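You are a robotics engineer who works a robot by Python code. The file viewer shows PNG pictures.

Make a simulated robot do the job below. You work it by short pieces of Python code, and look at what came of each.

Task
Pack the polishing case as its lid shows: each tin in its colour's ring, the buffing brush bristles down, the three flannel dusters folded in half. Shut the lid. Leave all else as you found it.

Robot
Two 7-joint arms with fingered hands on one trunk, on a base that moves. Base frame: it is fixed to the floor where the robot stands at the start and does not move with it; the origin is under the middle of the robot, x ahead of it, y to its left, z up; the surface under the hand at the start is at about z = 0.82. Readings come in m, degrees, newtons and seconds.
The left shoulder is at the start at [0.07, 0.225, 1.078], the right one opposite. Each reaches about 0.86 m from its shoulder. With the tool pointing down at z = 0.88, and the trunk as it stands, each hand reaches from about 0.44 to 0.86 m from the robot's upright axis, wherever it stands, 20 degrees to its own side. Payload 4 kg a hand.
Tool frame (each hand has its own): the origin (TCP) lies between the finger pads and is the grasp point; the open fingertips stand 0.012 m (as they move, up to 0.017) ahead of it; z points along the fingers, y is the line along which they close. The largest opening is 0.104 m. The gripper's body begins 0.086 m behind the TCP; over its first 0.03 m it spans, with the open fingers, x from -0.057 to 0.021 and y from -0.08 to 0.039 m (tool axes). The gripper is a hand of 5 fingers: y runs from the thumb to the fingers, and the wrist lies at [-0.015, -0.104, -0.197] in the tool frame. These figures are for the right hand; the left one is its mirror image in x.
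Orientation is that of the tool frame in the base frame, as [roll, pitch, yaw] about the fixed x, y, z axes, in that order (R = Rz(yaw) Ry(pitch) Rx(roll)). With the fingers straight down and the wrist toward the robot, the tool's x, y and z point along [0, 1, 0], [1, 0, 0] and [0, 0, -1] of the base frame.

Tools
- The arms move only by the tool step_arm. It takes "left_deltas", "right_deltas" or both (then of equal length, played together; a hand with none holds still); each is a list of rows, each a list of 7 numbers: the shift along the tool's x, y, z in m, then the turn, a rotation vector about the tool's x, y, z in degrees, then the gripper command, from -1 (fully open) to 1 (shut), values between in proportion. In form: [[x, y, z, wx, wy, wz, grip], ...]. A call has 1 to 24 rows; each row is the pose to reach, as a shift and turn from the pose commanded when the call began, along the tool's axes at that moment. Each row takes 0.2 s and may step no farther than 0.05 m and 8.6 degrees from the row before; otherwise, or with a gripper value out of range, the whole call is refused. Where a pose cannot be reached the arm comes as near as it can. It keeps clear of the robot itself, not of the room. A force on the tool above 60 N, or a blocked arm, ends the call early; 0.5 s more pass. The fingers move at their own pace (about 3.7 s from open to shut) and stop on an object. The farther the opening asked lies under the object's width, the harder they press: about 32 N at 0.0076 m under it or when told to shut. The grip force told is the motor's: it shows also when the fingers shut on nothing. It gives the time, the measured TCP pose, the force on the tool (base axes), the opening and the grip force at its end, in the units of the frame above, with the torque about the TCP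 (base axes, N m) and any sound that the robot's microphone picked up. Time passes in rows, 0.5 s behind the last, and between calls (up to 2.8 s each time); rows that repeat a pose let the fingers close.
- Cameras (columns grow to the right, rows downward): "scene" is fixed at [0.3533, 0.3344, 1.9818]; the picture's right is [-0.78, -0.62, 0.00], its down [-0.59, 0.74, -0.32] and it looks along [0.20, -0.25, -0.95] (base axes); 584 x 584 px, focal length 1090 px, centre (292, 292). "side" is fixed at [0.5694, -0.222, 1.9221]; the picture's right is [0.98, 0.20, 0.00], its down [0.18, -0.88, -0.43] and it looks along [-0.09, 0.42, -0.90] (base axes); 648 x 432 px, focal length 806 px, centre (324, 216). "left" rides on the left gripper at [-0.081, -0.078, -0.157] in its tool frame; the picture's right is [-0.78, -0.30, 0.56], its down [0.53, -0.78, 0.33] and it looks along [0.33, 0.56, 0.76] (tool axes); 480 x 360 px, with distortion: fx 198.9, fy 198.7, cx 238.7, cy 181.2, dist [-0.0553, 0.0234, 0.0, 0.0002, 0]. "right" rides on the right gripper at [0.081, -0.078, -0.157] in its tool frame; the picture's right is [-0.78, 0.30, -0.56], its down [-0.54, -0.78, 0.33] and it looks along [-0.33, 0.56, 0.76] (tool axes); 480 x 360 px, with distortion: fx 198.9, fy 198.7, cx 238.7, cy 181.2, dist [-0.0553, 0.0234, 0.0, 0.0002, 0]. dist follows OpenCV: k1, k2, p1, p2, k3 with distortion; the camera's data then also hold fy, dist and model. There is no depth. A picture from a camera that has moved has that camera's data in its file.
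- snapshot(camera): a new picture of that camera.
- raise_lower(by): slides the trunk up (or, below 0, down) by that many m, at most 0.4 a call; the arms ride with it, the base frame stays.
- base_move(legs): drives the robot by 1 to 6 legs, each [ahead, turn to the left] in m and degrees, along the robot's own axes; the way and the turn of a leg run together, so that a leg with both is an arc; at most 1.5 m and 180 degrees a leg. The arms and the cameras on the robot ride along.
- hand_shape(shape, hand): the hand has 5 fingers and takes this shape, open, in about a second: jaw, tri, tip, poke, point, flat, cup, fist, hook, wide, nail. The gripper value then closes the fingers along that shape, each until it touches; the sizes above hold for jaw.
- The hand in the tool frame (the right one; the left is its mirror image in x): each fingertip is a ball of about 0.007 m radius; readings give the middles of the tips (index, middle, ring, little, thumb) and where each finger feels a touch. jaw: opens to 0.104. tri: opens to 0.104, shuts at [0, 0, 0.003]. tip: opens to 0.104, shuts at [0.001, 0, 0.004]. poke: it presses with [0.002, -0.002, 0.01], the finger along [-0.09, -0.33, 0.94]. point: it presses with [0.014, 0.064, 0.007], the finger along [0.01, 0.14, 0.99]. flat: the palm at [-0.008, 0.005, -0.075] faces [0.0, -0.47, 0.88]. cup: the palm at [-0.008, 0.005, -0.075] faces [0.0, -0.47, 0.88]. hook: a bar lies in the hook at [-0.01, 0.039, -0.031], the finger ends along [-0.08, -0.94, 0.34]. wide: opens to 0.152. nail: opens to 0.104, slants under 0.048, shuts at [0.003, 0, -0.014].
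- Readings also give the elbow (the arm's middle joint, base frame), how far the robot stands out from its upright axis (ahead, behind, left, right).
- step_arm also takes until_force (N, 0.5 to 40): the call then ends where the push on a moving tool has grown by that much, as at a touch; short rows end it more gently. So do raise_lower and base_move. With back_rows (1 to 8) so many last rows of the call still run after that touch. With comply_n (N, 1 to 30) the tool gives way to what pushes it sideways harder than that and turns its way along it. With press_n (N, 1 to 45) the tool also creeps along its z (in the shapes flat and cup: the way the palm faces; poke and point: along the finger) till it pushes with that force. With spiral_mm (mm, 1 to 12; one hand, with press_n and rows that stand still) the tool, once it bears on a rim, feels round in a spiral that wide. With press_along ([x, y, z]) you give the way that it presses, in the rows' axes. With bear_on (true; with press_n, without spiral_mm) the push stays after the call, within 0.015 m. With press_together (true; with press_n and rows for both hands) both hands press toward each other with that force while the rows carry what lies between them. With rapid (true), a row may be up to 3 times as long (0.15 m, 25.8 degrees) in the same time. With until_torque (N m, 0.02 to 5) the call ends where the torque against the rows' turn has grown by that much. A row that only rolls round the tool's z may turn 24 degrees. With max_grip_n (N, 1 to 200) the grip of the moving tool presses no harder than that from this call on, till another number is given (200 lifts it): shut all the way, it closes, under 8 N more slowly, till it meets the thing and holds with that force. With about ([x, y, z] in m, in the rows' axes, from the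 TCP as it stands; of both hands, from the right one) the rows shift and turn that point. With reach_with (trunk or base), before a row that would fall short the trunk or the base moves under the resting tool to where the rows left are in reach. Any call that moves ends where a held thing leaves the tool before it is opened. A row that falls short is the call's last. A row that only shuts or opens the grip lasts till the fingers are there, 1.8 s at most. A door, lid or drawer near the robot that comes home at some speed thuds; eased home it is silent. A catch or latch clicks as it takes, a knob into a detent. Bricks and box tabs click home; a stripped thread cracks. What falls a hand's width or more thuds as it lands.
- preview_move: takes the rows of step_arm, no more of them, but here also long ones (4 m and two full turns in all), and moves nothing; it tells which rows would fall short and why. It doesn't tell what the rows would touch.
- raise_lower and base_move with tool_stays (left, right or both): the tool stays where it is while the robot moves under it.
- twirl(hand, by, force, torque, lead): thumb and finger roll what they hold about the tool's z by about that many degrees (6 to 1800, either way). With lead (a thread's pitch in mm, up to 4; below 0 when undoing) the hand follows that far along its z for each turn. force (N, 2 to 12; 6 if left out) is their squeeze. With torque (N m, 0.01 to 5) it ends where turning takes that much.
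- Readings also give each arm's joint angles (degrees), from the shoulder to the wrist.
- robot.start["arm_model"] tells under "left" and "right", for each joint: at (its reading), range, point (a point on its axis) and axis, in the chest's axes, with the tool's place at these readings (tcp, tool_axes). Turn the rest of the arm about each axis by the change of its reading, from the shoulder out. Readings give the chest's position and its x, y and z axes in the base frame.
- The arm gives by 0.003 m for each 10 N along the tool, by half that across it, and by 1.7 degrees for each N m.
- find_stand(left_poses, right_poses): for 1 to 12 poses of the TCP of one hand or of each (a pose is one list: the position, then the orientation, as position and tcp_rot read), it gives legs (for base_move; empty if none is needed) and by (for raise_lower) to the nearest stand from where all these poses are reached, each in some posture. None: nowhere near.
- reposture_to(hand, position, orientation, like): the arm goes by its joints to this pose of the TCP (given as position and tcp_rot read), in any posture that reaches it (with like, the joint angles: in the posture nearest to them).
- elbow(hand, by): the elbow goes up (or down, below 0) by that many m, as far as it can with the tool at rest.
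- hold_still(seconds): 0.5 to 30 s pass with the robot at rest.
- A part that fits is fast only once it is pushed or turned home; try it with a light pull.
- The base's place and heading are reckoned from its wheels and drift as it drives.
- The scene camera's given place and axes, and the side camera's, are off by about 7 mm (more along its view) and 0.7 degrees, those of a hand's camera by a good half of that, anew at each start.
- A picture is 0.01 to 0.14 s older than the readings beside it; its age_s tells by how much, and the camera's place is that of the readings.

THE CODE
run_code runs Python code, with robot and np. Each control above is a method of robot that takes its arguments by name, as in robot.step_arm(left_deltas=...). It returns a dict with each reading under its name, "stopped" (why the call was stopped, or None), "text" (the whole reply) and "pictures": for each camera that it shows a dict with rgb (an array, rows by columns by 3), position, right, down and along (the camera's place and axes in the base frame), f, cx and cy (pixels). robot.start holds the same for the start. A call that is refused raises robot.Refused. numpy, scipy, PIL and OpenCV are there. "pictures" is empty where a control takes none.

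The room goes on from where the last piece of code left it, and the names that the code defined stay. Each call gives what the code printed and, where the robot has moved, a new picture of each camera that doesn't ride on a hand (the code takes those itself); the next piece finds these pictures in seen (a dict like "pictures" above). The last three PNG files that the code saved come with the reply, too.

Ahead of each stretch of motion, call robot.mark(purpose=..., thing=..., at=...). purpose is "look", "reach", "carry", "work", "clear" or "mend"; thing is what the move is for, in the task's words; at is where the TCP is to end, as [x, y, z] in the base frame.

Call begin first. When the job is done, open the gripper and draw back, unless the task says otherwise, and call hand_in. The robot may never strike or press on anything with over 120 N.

Request:
begin()

```text
The code runs in /workdir/runs/start0.
clock: 0.0
left_position: [0.4255, 0.4046, 0.969]
left_tcp_rot: [-179.9, 0.0, 89.9]
left_wrist_force: [0.0, 0.0, 0.0]
left_torque: [0.0, 0.0, 0.0]
left_gripper_width: 0.1037
left_grasp_force: 0.1
left_shape: jaw
left_fingertips: [[-0.0068, 0.0579, 0.0028], [0.0107, 0.0584, 0.0042], [0.0278, 0.0597, -0.0005], [0.0434, 0.0568, -0.0186], [-0.0002, -0.0595, 0.0019]]
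left_joint angles: [13.1, 66.7, 21.5, 125.3, 70.3, -98.8, 24.7]
left_elbow: [0.116, 0.531, 0.961]
right_position: [0.6355, -0.0268, 1.018]
right_tcp_rot: [180.0, 0.0, 90.0]
right_wrist_force: [0.0, 0.0, 0.0]
right_torque: [0.0, 0.0, 0.0]
right_gripper_width: 0.1037
right_grasp_force: 0.0
right_shape: jaw
right_fingertips: [[0.0062, 0.058, 0.003], [-0.0115, 0.0588, 0.0038], [-0.0276, 0.0587, 0.0001], [-0.0436, 0.057, -0.0191], [0.0003, -0.0591, 0.0022]]
right_joint angles: [94.4, 16.0, -71.6, 80.4, -122.1, 92.1, -121.4]
right_elbow: [0.391, -0.298, 1.109]
trunk travel left (down, up): [-0.573, 0.367]
robot x, y, heading: [-0.0001, 0.0017, 0.0]
stands out: [0.71, 0.27, 0.61, 0.37]
chest position: [0.0002, 0.0002, 1.0775]
chest axes: [[1.0, 0.0, -0.0002], [0.0, 1.0, -0.0002], [0.0002, 0.0002, 1.0]]
at 0 s; pictures: scene, side
```

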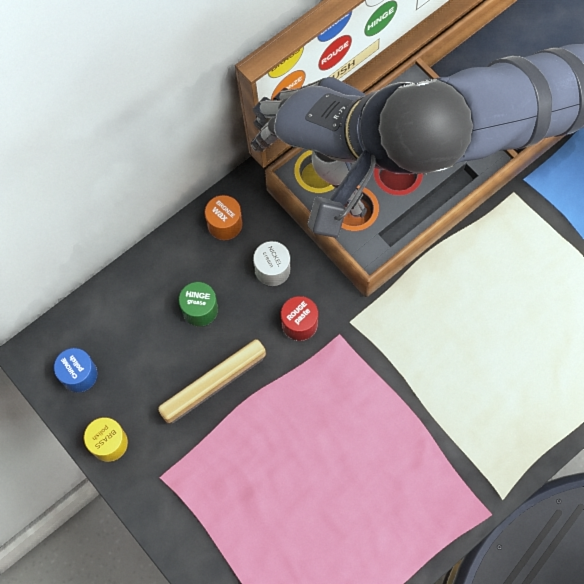

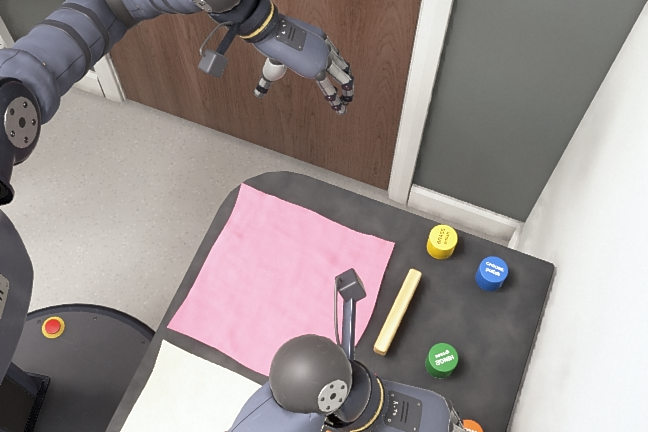

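```python
from PIL import Image
import cv2, json
print(robot.start.keys())
print(robot.start['arm_model'])
def save(p,name,s=1):
    im=Image.fromarray(p['rgb'])
    if s!=1: im=im.resize((int(im.width*s),int(im.height*s)),Image.LANCZOS)
    im.save(name)
P0={}
for c in ['scene','side','left','right']:
    r=robot.snapshot(camera=c)
    P0[c]=r['pictures'][c]
    print(c,{k:v for k,v in P0[c].items() if k!='rgb'})
save(P0['scene'],'scene.png',2);save(P0['left'],'left.png',2);save(P0['right'],'right.png',2)
```

```text
dict_keys(['stopped', 'text', 'clock', 'left_position', 'left_tcp_rot', 'left_wrist_force', 'left_torque', 'left_gripper_width', 'left_grasp_force', 'left_shape', 'left_fingertips', 'left_joint angles', 'left_elbow', 'right_position', 'right_tcp_rot', 'right_wrist_force', 'right_torque', 'right_gripper_width', 'right_grasp_force', 'right_shape', 'right_fingertips', 'right_joint angles', 'right_elbow', 'trunk travel left (down, up)', 'robot x, y, heading', 'stands out', 'chest position', 'chest axes', 'pictures', 'arm_model'])
{'left': {'at': [13.12, 66.74, 21.46, 125.32, 70.27, -98.78, 24.68], 'range': [[-66.0, 170.0], [-23.0, 147.0], [-147.0, 147.0], [2.0, 144.0], [-164.0, 164.0], [-115.0, 115.0], [-172.0, 172.0]], 'point': [[0.0698, 0.1548, 0.0001], [0.0698, 0.2248, 0.0001], [0.0787, 0.3158, -0.0379], [0.116, 0.5309, -0.116], [0.1891, 0.5066, -0.0504], [0.3209, 0.4194, 0.0892], [0.354, 0.4194, 0.0452]], 'axis': [[0.0, -1.0, -0.0002], [0.9738, 0.0, 0.2272], [-0.0897, -0.9188, 0.3845], [0.5506, -0.3674, -0.7496], [-0.6253, 0.4134, -0.6619], [-0.3347, -0.9083, -0.251], [-0.6012, 0.0007, 0.7991]], 'slides': [False, False, False, False, False, False, False], 'tcp': [0.4252, 0.4043, -0.1081], 'tool_axes': [[0.0012, 1.0, 0.0], [1.0, -0.0012, -0.0007], [-0.0007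, 0.0, -1.0]]}, 'right': {'at': [94.42, 16.04, -71.56, 80.42, -122.1, 92.15, -121.42], 'range': [[-66.0, 170.0], [-23.0, 147.0], [-147.0, 147.0], [2.0, 144.0], [-164.0, 164.0], [-115.0, 115.0], [-172.0, 172.0]], 'point': [[0.0698, -0.1552, 0.0001], [0.0698, -0.2252, 0.0], [0.1647, -0.2525, 0.0074], [0.3908, -0.2981, 0.0312], [0.4479, -0.222, 0.0656], [0.5307, -0.0422, 0.138], [0.5638, -0.0422, 0.0941]], 'axis': [[0.0, -1.0, -0.0002], [0.0773, 0.0002, -0.997], [0.9582, -0.2763, 0.0742], [-0.1604, -0.3041, 0.939], [0.3931, 0.853, 0.3434], [-0.6818, 0.5209, -0.5136], [0.6019, 0.0002, -0.7986]], 'slides': [False, False, False, False, False, False, False], 'tcp': [0.6352, -0.0271, -0.0592], 'tool_axes': [[-0.0005, 1.0, -0.0001], [1.0, 0.0005, 0.0001], [0.0001, -0.0001, -1.0]]}}
scene {'position': array([0.3533, 0.3344, 1.9818]), 'right': array([-0.7839, -0.6208,  0.    ]), 'down': array([-0.5879,  0.7424, -0.3213]), 'along': array([ 0.1995, -0.2519, -0.947 ]), 'f': 1089.8, 'cx': 292.0, 'cy': 292.0, 'age_s': 0.115}
side {'position': array([ 0.5694, -0.222 ,  1.9221]), 'right': array([0.9797, 0.2006, 0.    ]), 'down': array([ 0.181 , -0.8841, -0.4308]), 'along': array([-0.0864,  0.422 , -0.9025]), 'f': 806.1, 'cx': 324.0, 'cy': 216.0, 'age_s': 0.075}
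left {'position': array([0.3475, 0.3233, 1.1259]), 'right': array([-0.2965, -0.7768, -0.5556]), 'down': array([-0.7764,  0.5348, -0.3332]), 'along': array([ 0.556 ,  0.3326, -0.7617]), 'f': 198.9, 'cx': 238.7, 'cy': 181.2, 'fy': 198.7, 'dist': array([-0.0553,  0.0234,  0.    ,  0.0002,  0.    ]), 'model': 'radial', 'age_s': 0.037}
right {'position': array([0.5584, 0.0539, 1.1753]), 'right': array([ 0.2965, -0.7748,  0.5583]), 'down': array([-0.7759, -0.5363, -0.3321]), 'along': array([ 0.5567, -0.3347, -0.7602]), 'f': 198.9, 'cx': 238.7, 'cy': 181.2, 'fy': 198.7, 'dist': array([-0.0553,  0.0234,  0.    ,  0.0002,  0.    ]), 'model': 'radial', 'age_s': 0.021}
at 0 s; pictures: scene.png, left.png, right.png
```

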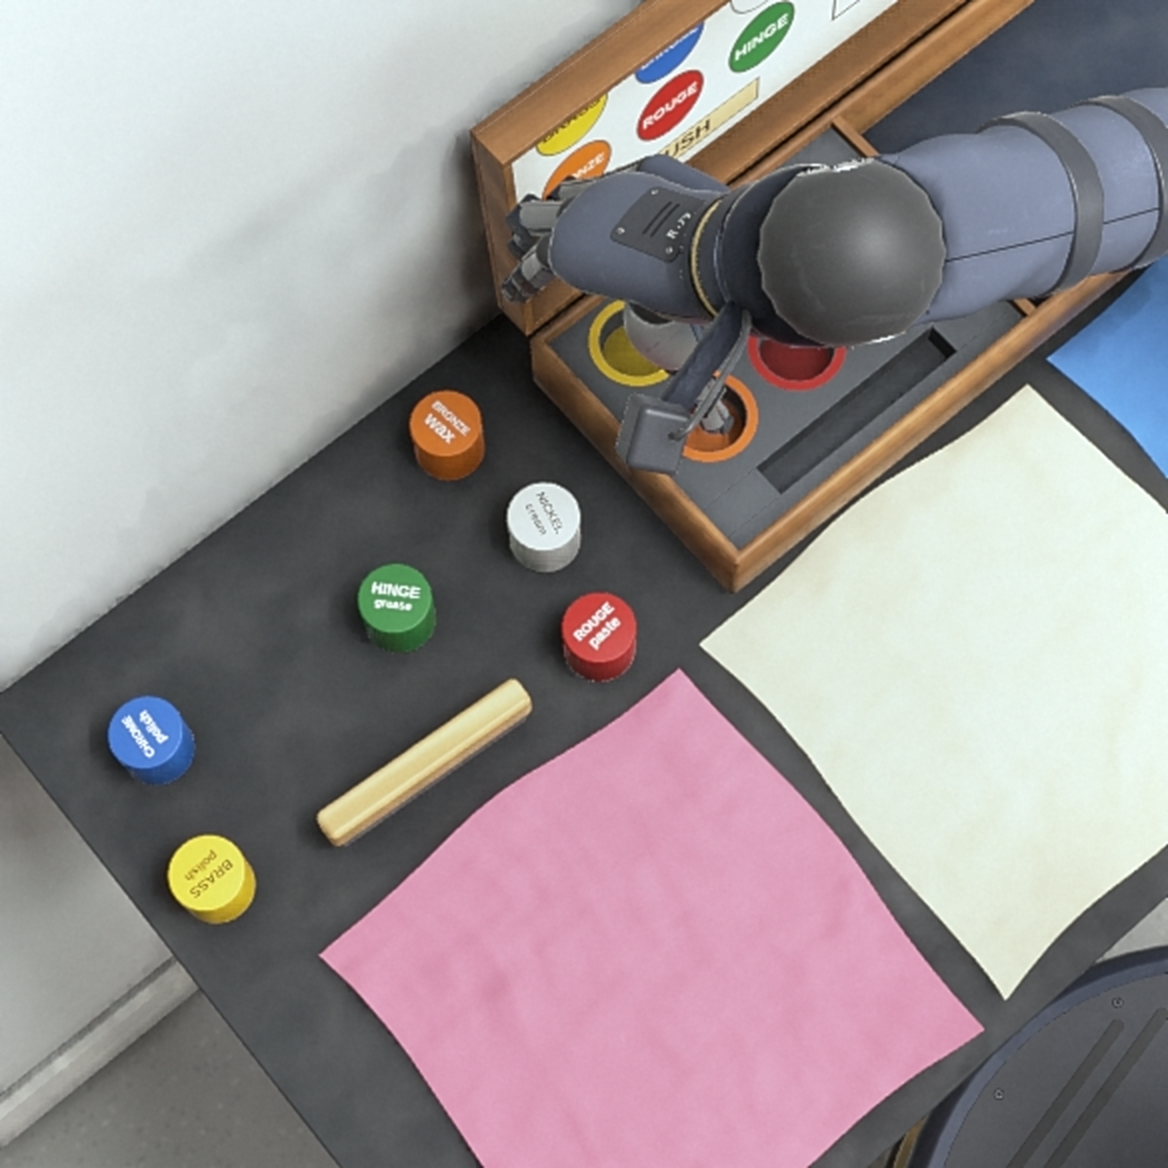

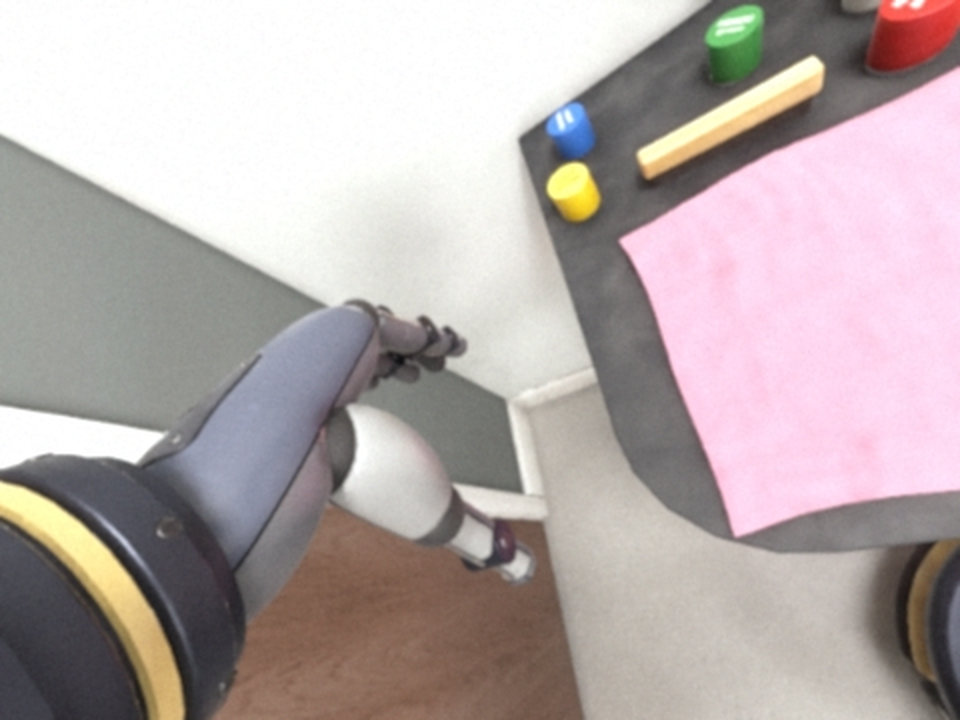

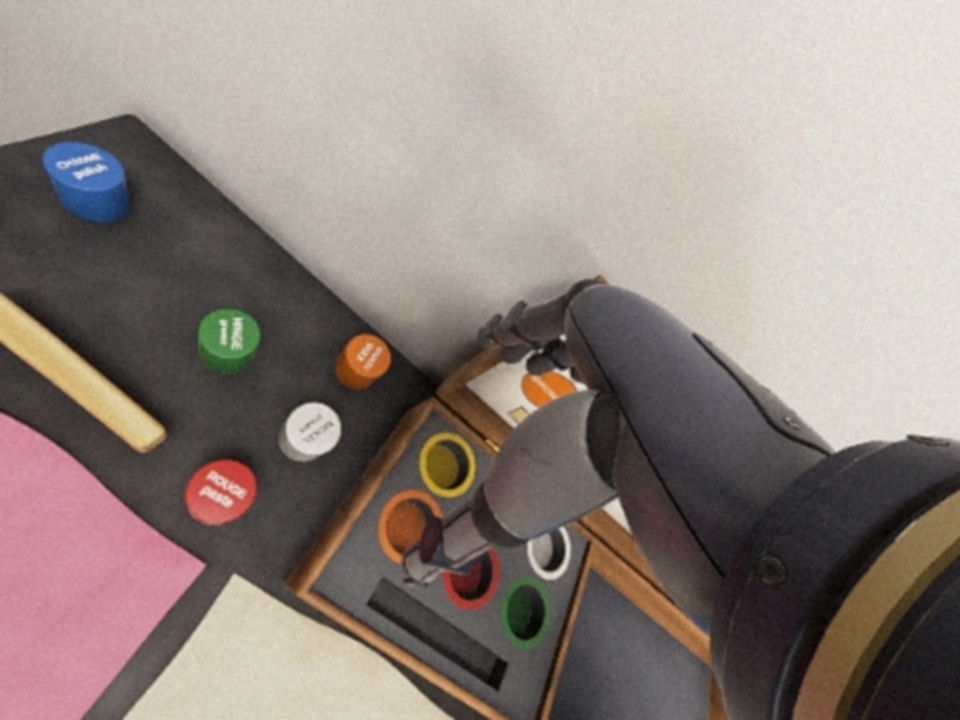

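```python
from scipy.spatial.transform import Rotation as Rot
np.set_printoptions(precision=4,suppress=True,linewidth=160)
def ray(p,u,v):
    if 'dist' in p and p.get('dist') is not None:
        K=np.array([[p['f'],0,p['cx']],[0,p.get('fy',p['f']),p['cy']],[0,0,1]])
        x,y=cv2.undistortPointsIter(np.array([[[u,v]]],float),K,np.array(p['dist'],float),None,None,(3,50,1e-9))[0,0]
    else:
        x=(u-p['cx'])/p['f'];y=(v-p['cy'])/p['f']
    d=np.array(p['along'])+x*np.array(p['right'])+y*np.array(p['down'])
    return np.array(p['position'],float),d/np.linalg.norm(d)
def onz(p,u,v,z):
    o,d=ray(p,u,v); return o+d*(z-o[2])/d[2]
def proj(p,X):
    X=np.atleast_2d(X)-p['position']
    c=np.stack([X@p['right'],X@p['down'],X@p['along']],1)
    x=c[:,0]/c[:,2];y=c[:,1]/c[:,2]
    if p.get('dist') is not None:
        k1,k2,p1,p2,k3=p['dist'];r2=x*x+y*y;s=1+k1*r2+k2*r2*r2+k3*r2**3
        x,y=x*s+2*p1*x*y+p2*(r2+2*x*x),y*s+p1*(r2+2*y*y)+2*p2*x*y
    return np.stack([p['f']*x+p['cx'],p.get('fy',p['f'])*y+p['cy']],1)
def tri(obs):
    A=np.zeros((3,3));b=np.zeros(3);R=[]
    for p,u,v in obs:
        o,d=ray(p,u,v);M=np.eye(3)-np.outer(d,d);A+=M;b+=M@o;R.append((M,o))
    X=np.linalg.solve(A,b)
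    return X,[round(float(np.linalg.norm(M@(X-o))),4) for M,o in R]
def crop(p,box,name,s=4,grid=20):
    from PIL import ImageDraw
    x0,y0,x1,y1=box
    im=Image.fromarray(p['rgb']).crop(box).resize(((x1-x0)*s,(y1-y0)*s),Image.BICUBIC)
    d=ImageDraw.Draw(im)
    if grid:
        for x in range((x0//grid+1)*grid,x1,grid):
            d.line([((x-x0+.5)*s,0),((x-x0+.5)*s,8)],fill=(255,0,0));d.text(((x-x0)*s+4,8),str(x),fill=(255,0,0))
        for y in range((y0//grid+1)*grid,y1,grid):
            d.line([(0,(y-y0+.5)*s),(8,(y-y0+.5)*s)],fill=(255,0,0));d.text((10,(y-y0)*s),str(y),fill=(255,0,0))
    im.save(name)
S,D,L,R_=P0['scene'],P0['side'],P0['left'],P0['right']
for n,o in dict(
 yellow=[(S,105,438.5),(D,443,237),(L,285,90.5)],
 blue=[(S,73,367),(D,493.5,269),(L,283,59.5),(R_,42,83)],
 green=[(S,197,299.5),(D,443,357),(L,367,12),(R_,114.5,166.5)],
 orange=[(S,223,212),(R_,184,178)],
 white=[(S,271.5,259),(R_,156.5,214)],
 red=[(S,299.5,315),(R_,111,243.5)],
 pinkA=[(S,160,478),(D,395,242),(L,310,120)],
 pinkB=[(S,340,334),(R_,103,283)],
 pinkC=[(S,492,514),(D,167,327)],
 pinkD=[(D,242,183),(L,368,268)],
 creamA=[(S,350,322),(R_,117,287)],
 creamC=[(S,502,499),(D,163,339)],
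 casecorner=[(S,368,280),(R_,149,295)],
).items():
    print(n,*tri(o))
save(D,'side.png',2)
crop(S,(220,0,584,320),'c1.png',3)
crop(R_,(120,130,380,360),'c2.png',4)
```

```text
yellow [0.6442 0.2829 0.8604] [0.0021, 0.0064, 0.0074]
blue [0.7238 0.2477 0.8623] [0.0047, 0.008, 0.0067, 0.0085]
green [0.6728 0.1085 0.8593] [0.0077, 0.0093, 0.0085, 0.0088]
orange [0.6903 0.0256 0.9244] [0.0034, 0.0034]
white [0.6285 0.0299 0.9039] [0.0083, 0.0083]
red [0.5794 0.051  0.8444] [0.0099, 0.0099]
pinkA [0.5793 0.2769 0.8274] [0.0023, 0.0077, 0.0091]
pinkB [0.5354 0.0277 0.7886] [0.0071, 0.0071]
pinkC [0.2768 0.0832 0.8003] [0.0018, 0.0018]
pinkD [0.3388 0.3308 0.8165] [0.0125, 0.0125]
creamA [0.5369 0.0049 0.7719] [0.0068, 0.0068]
creamC [0.2775 0.0641 0.8036] [0.0021, 0.0021]
casecorner [ 0.5453 -0.0421  0.7956] [0.0051, 0.0051]
at 0 s; pictures: side.png, c1.png, c2.png
```

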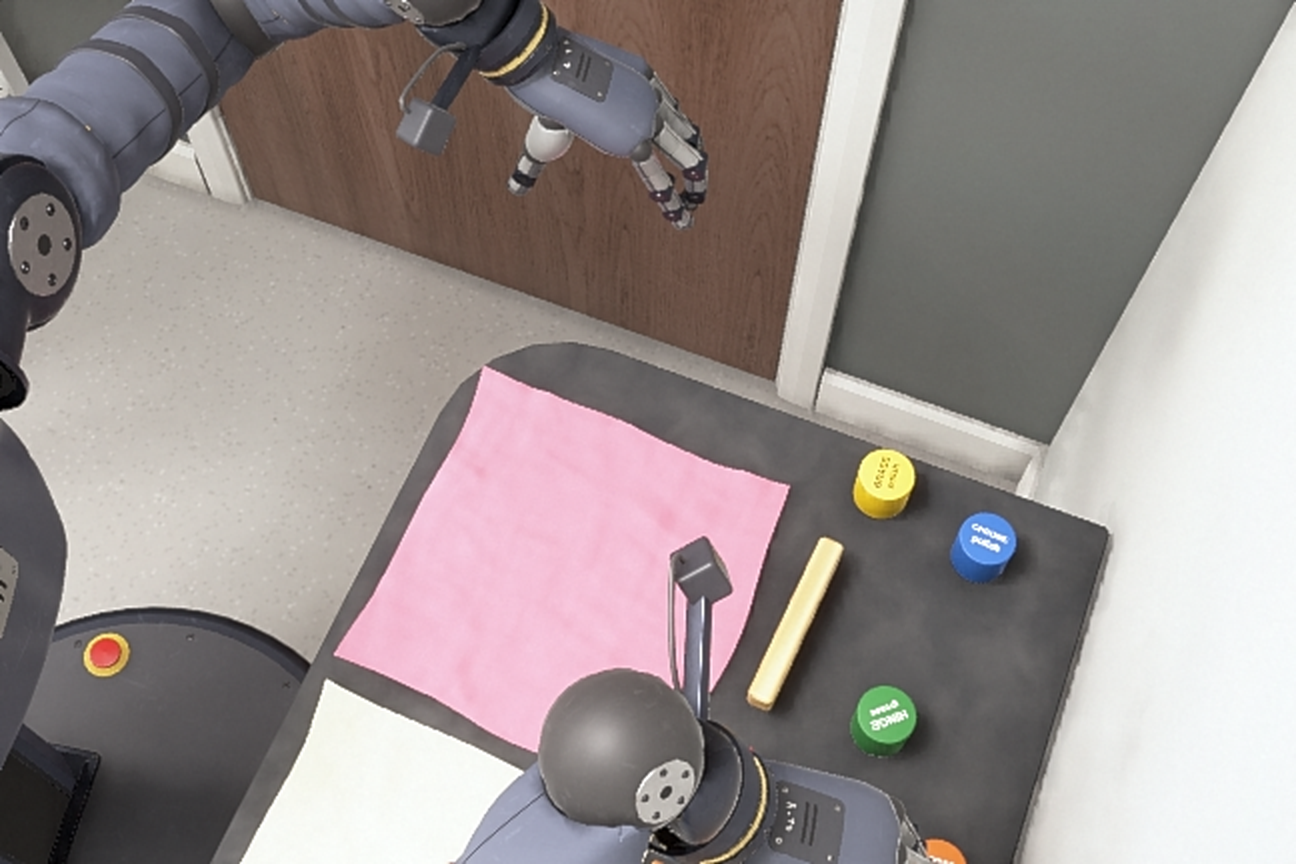

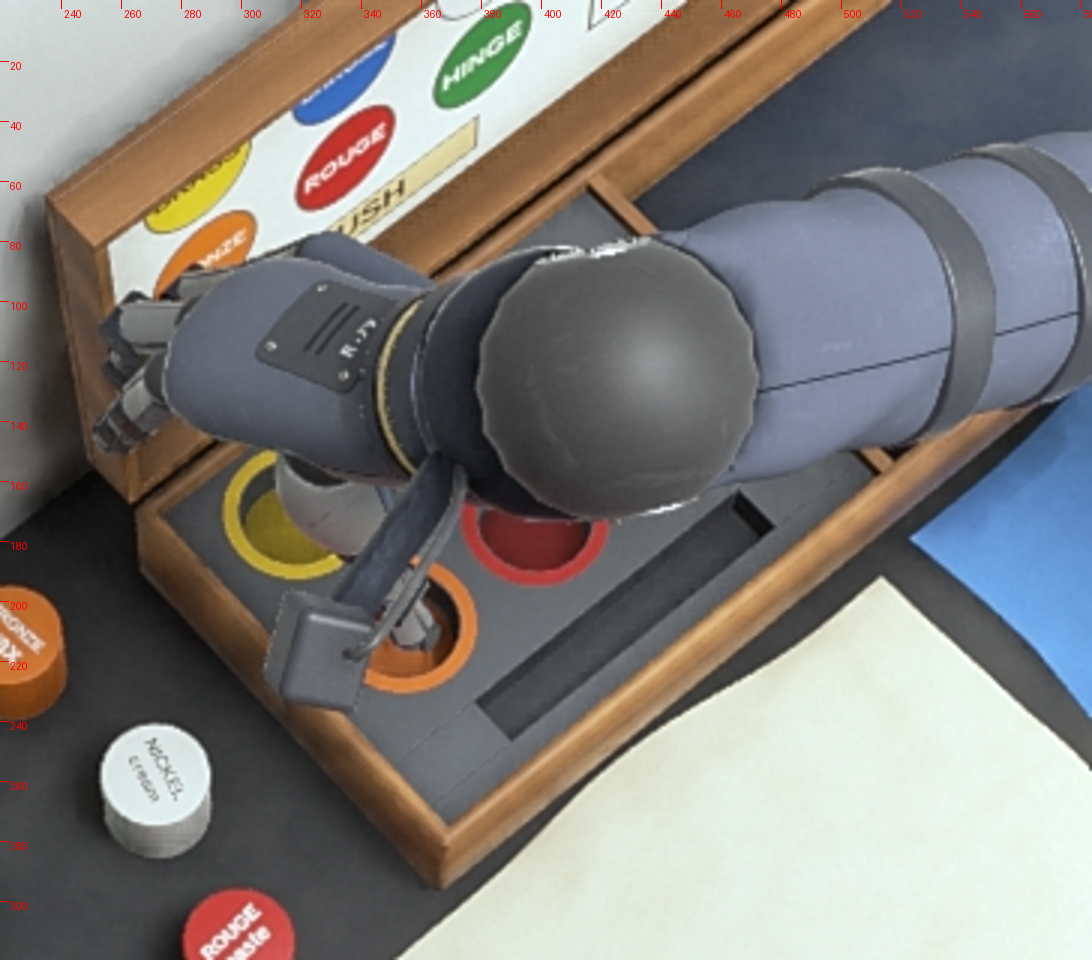

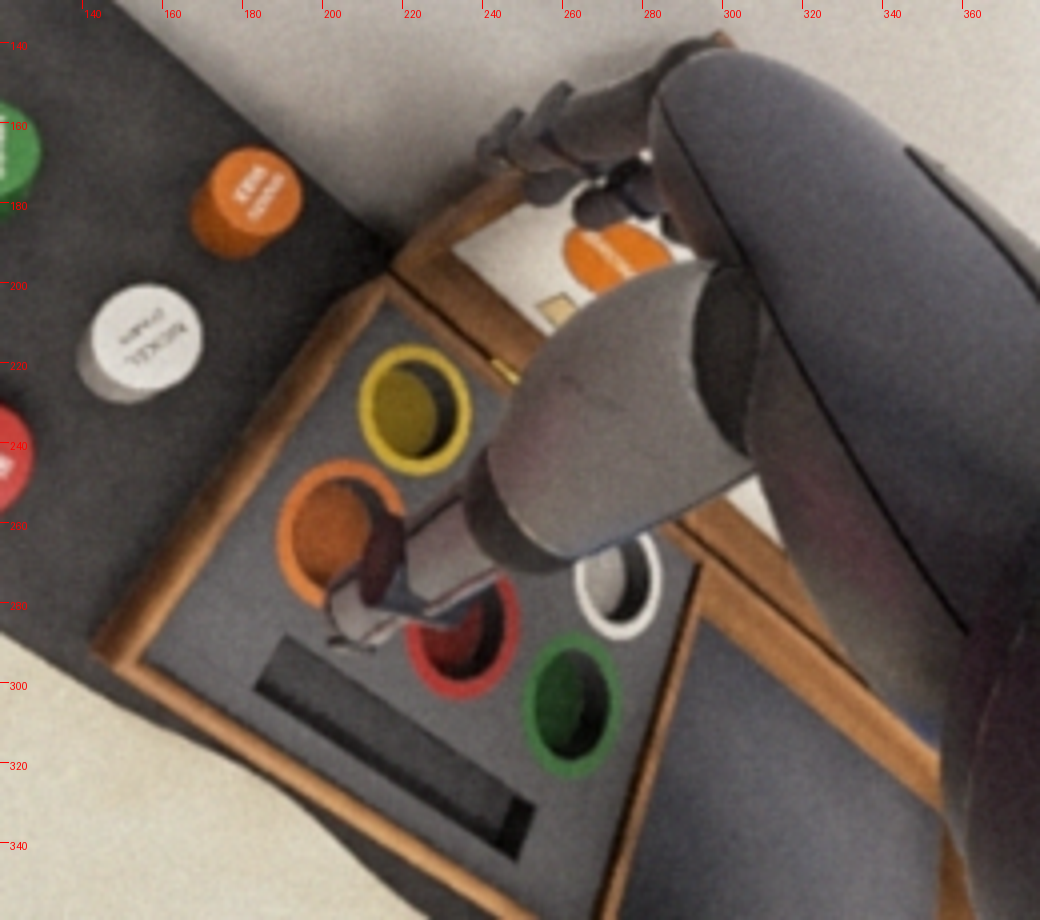

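```python
crop(S,(30,170,370,500),'c1.png',4)
crop(D,(360,200,570,432),'c2.png',5)
crop(R_,(0,40,230,310),'c3.png',5)
```

```text
at 0 s; pictures: c1.png, c2.png, c3.png
```

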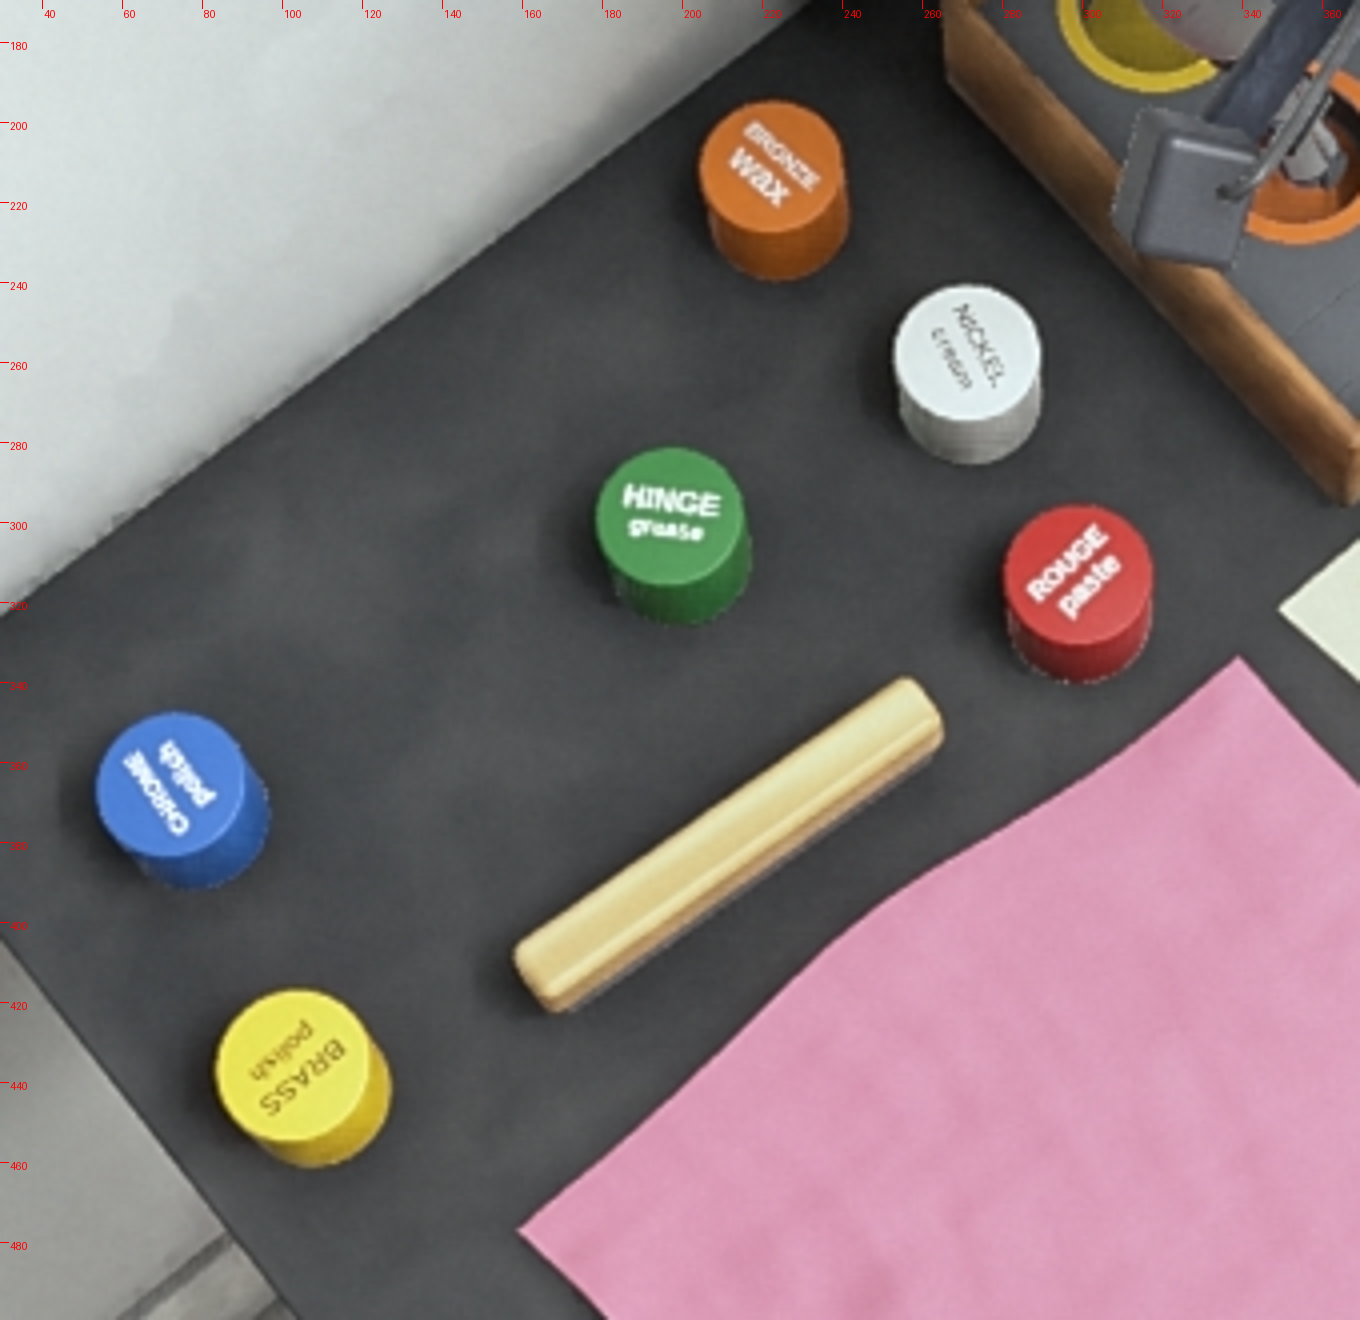

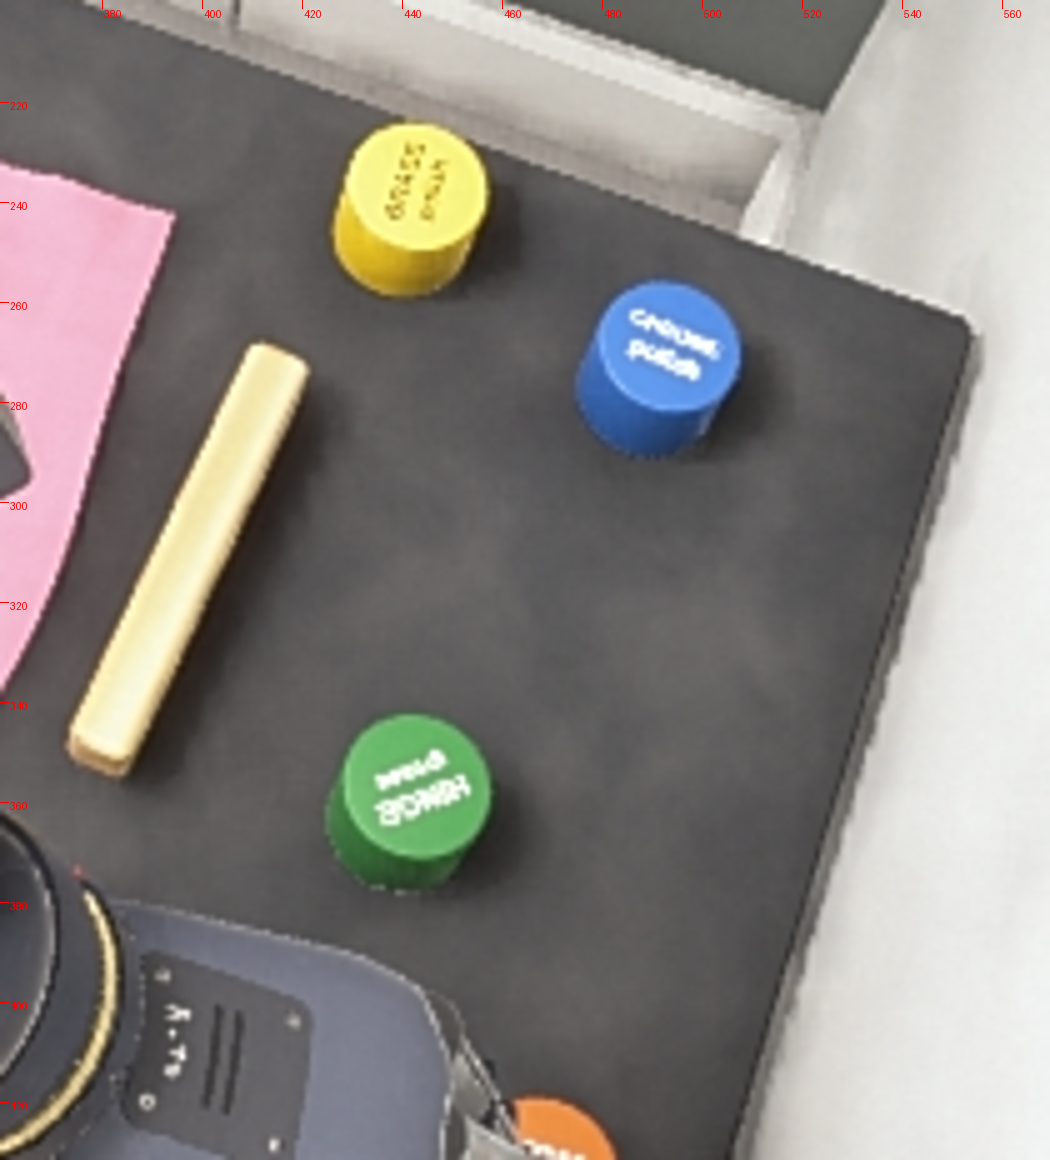

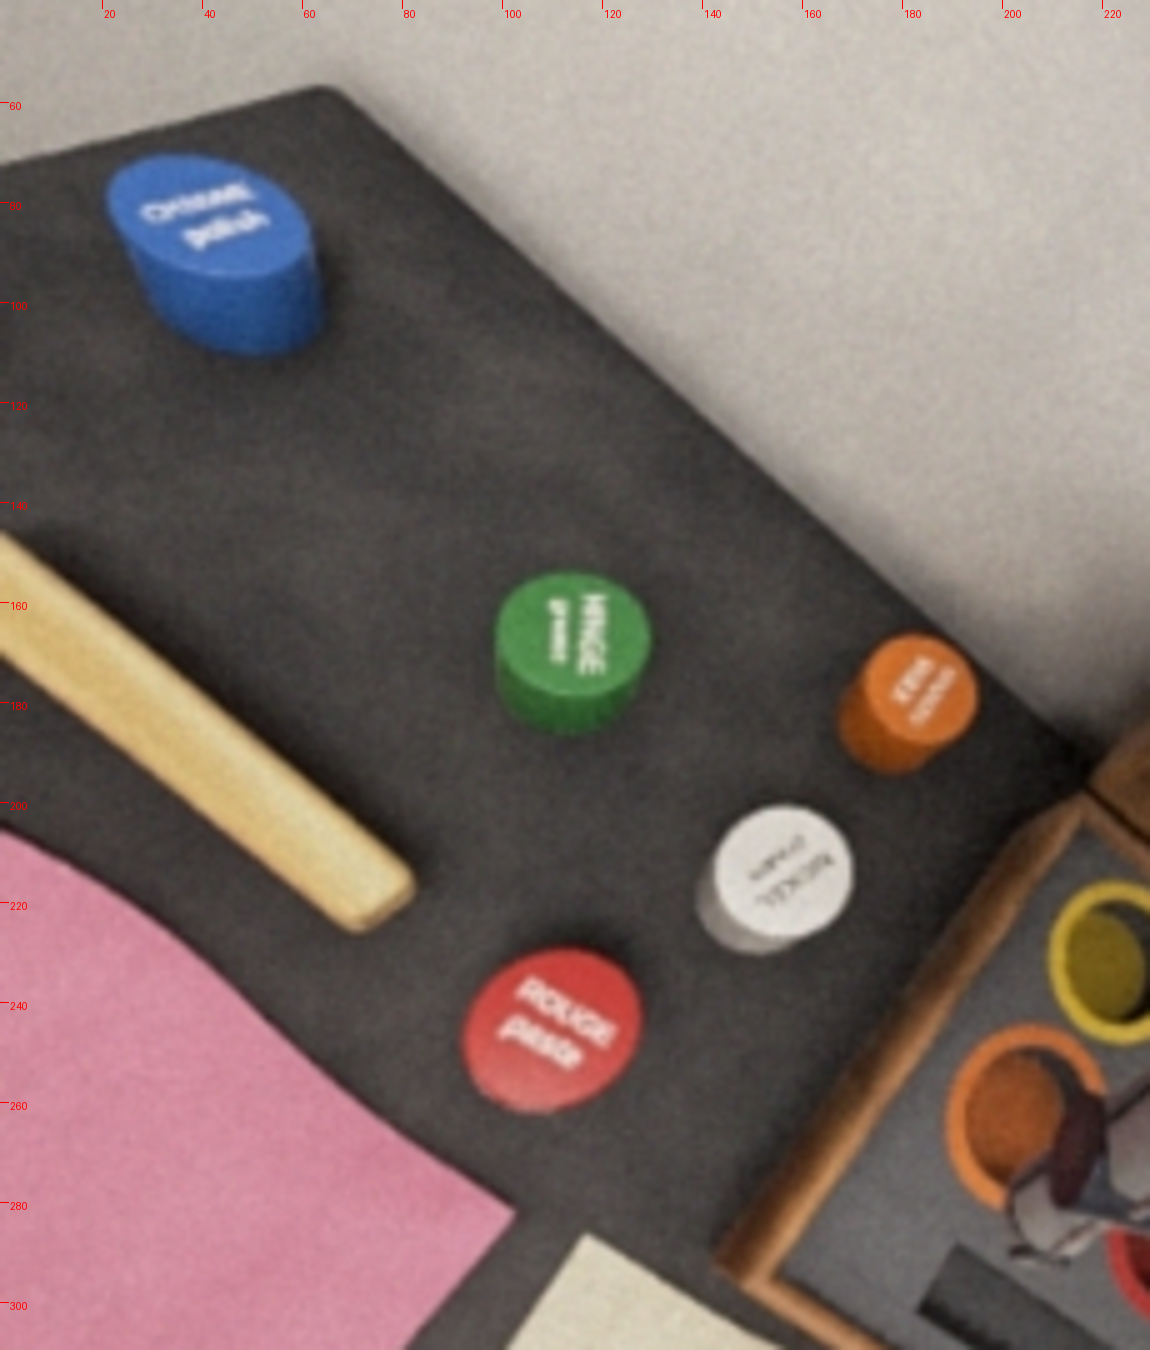

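```python
def Rm(r): return Rot.from_euler('xyz',r,degrees=True).as_matrix()
st=robot.start
from PIL import ImageDraw
def overlay(p,pts,box,name,s=4,col=(255,0,0)):
    crop(p,box,name,s)
    im=Image.open(name);d=ImageDraw.Draw(im)
    for u,v in proj(p,pts):
        x=(u-box[0]+.5)*s;y=(v-box[1]+.5)*s
        d.ellipse([x-2,y-2,x+2,y+2],fill=col)
    im.save(name)
def tips(r,h): return np.array(r[h+'_position'])+np.array(r[h+'_fingertips'])@Rm(r[h+'_tcp_rot']).T
overlay(L,tips(st,'left'),(170,0,480,310),'c1.png',4)
overlay(D,tips(st,'left'),(180,0,380,140),'c2.png',6)
overlay(S,tips(st,'right'),(230,70,410,250),'c3.png',6)
```

```text
at 0 s; pictures: c1.png, c2.png, c3.png
```

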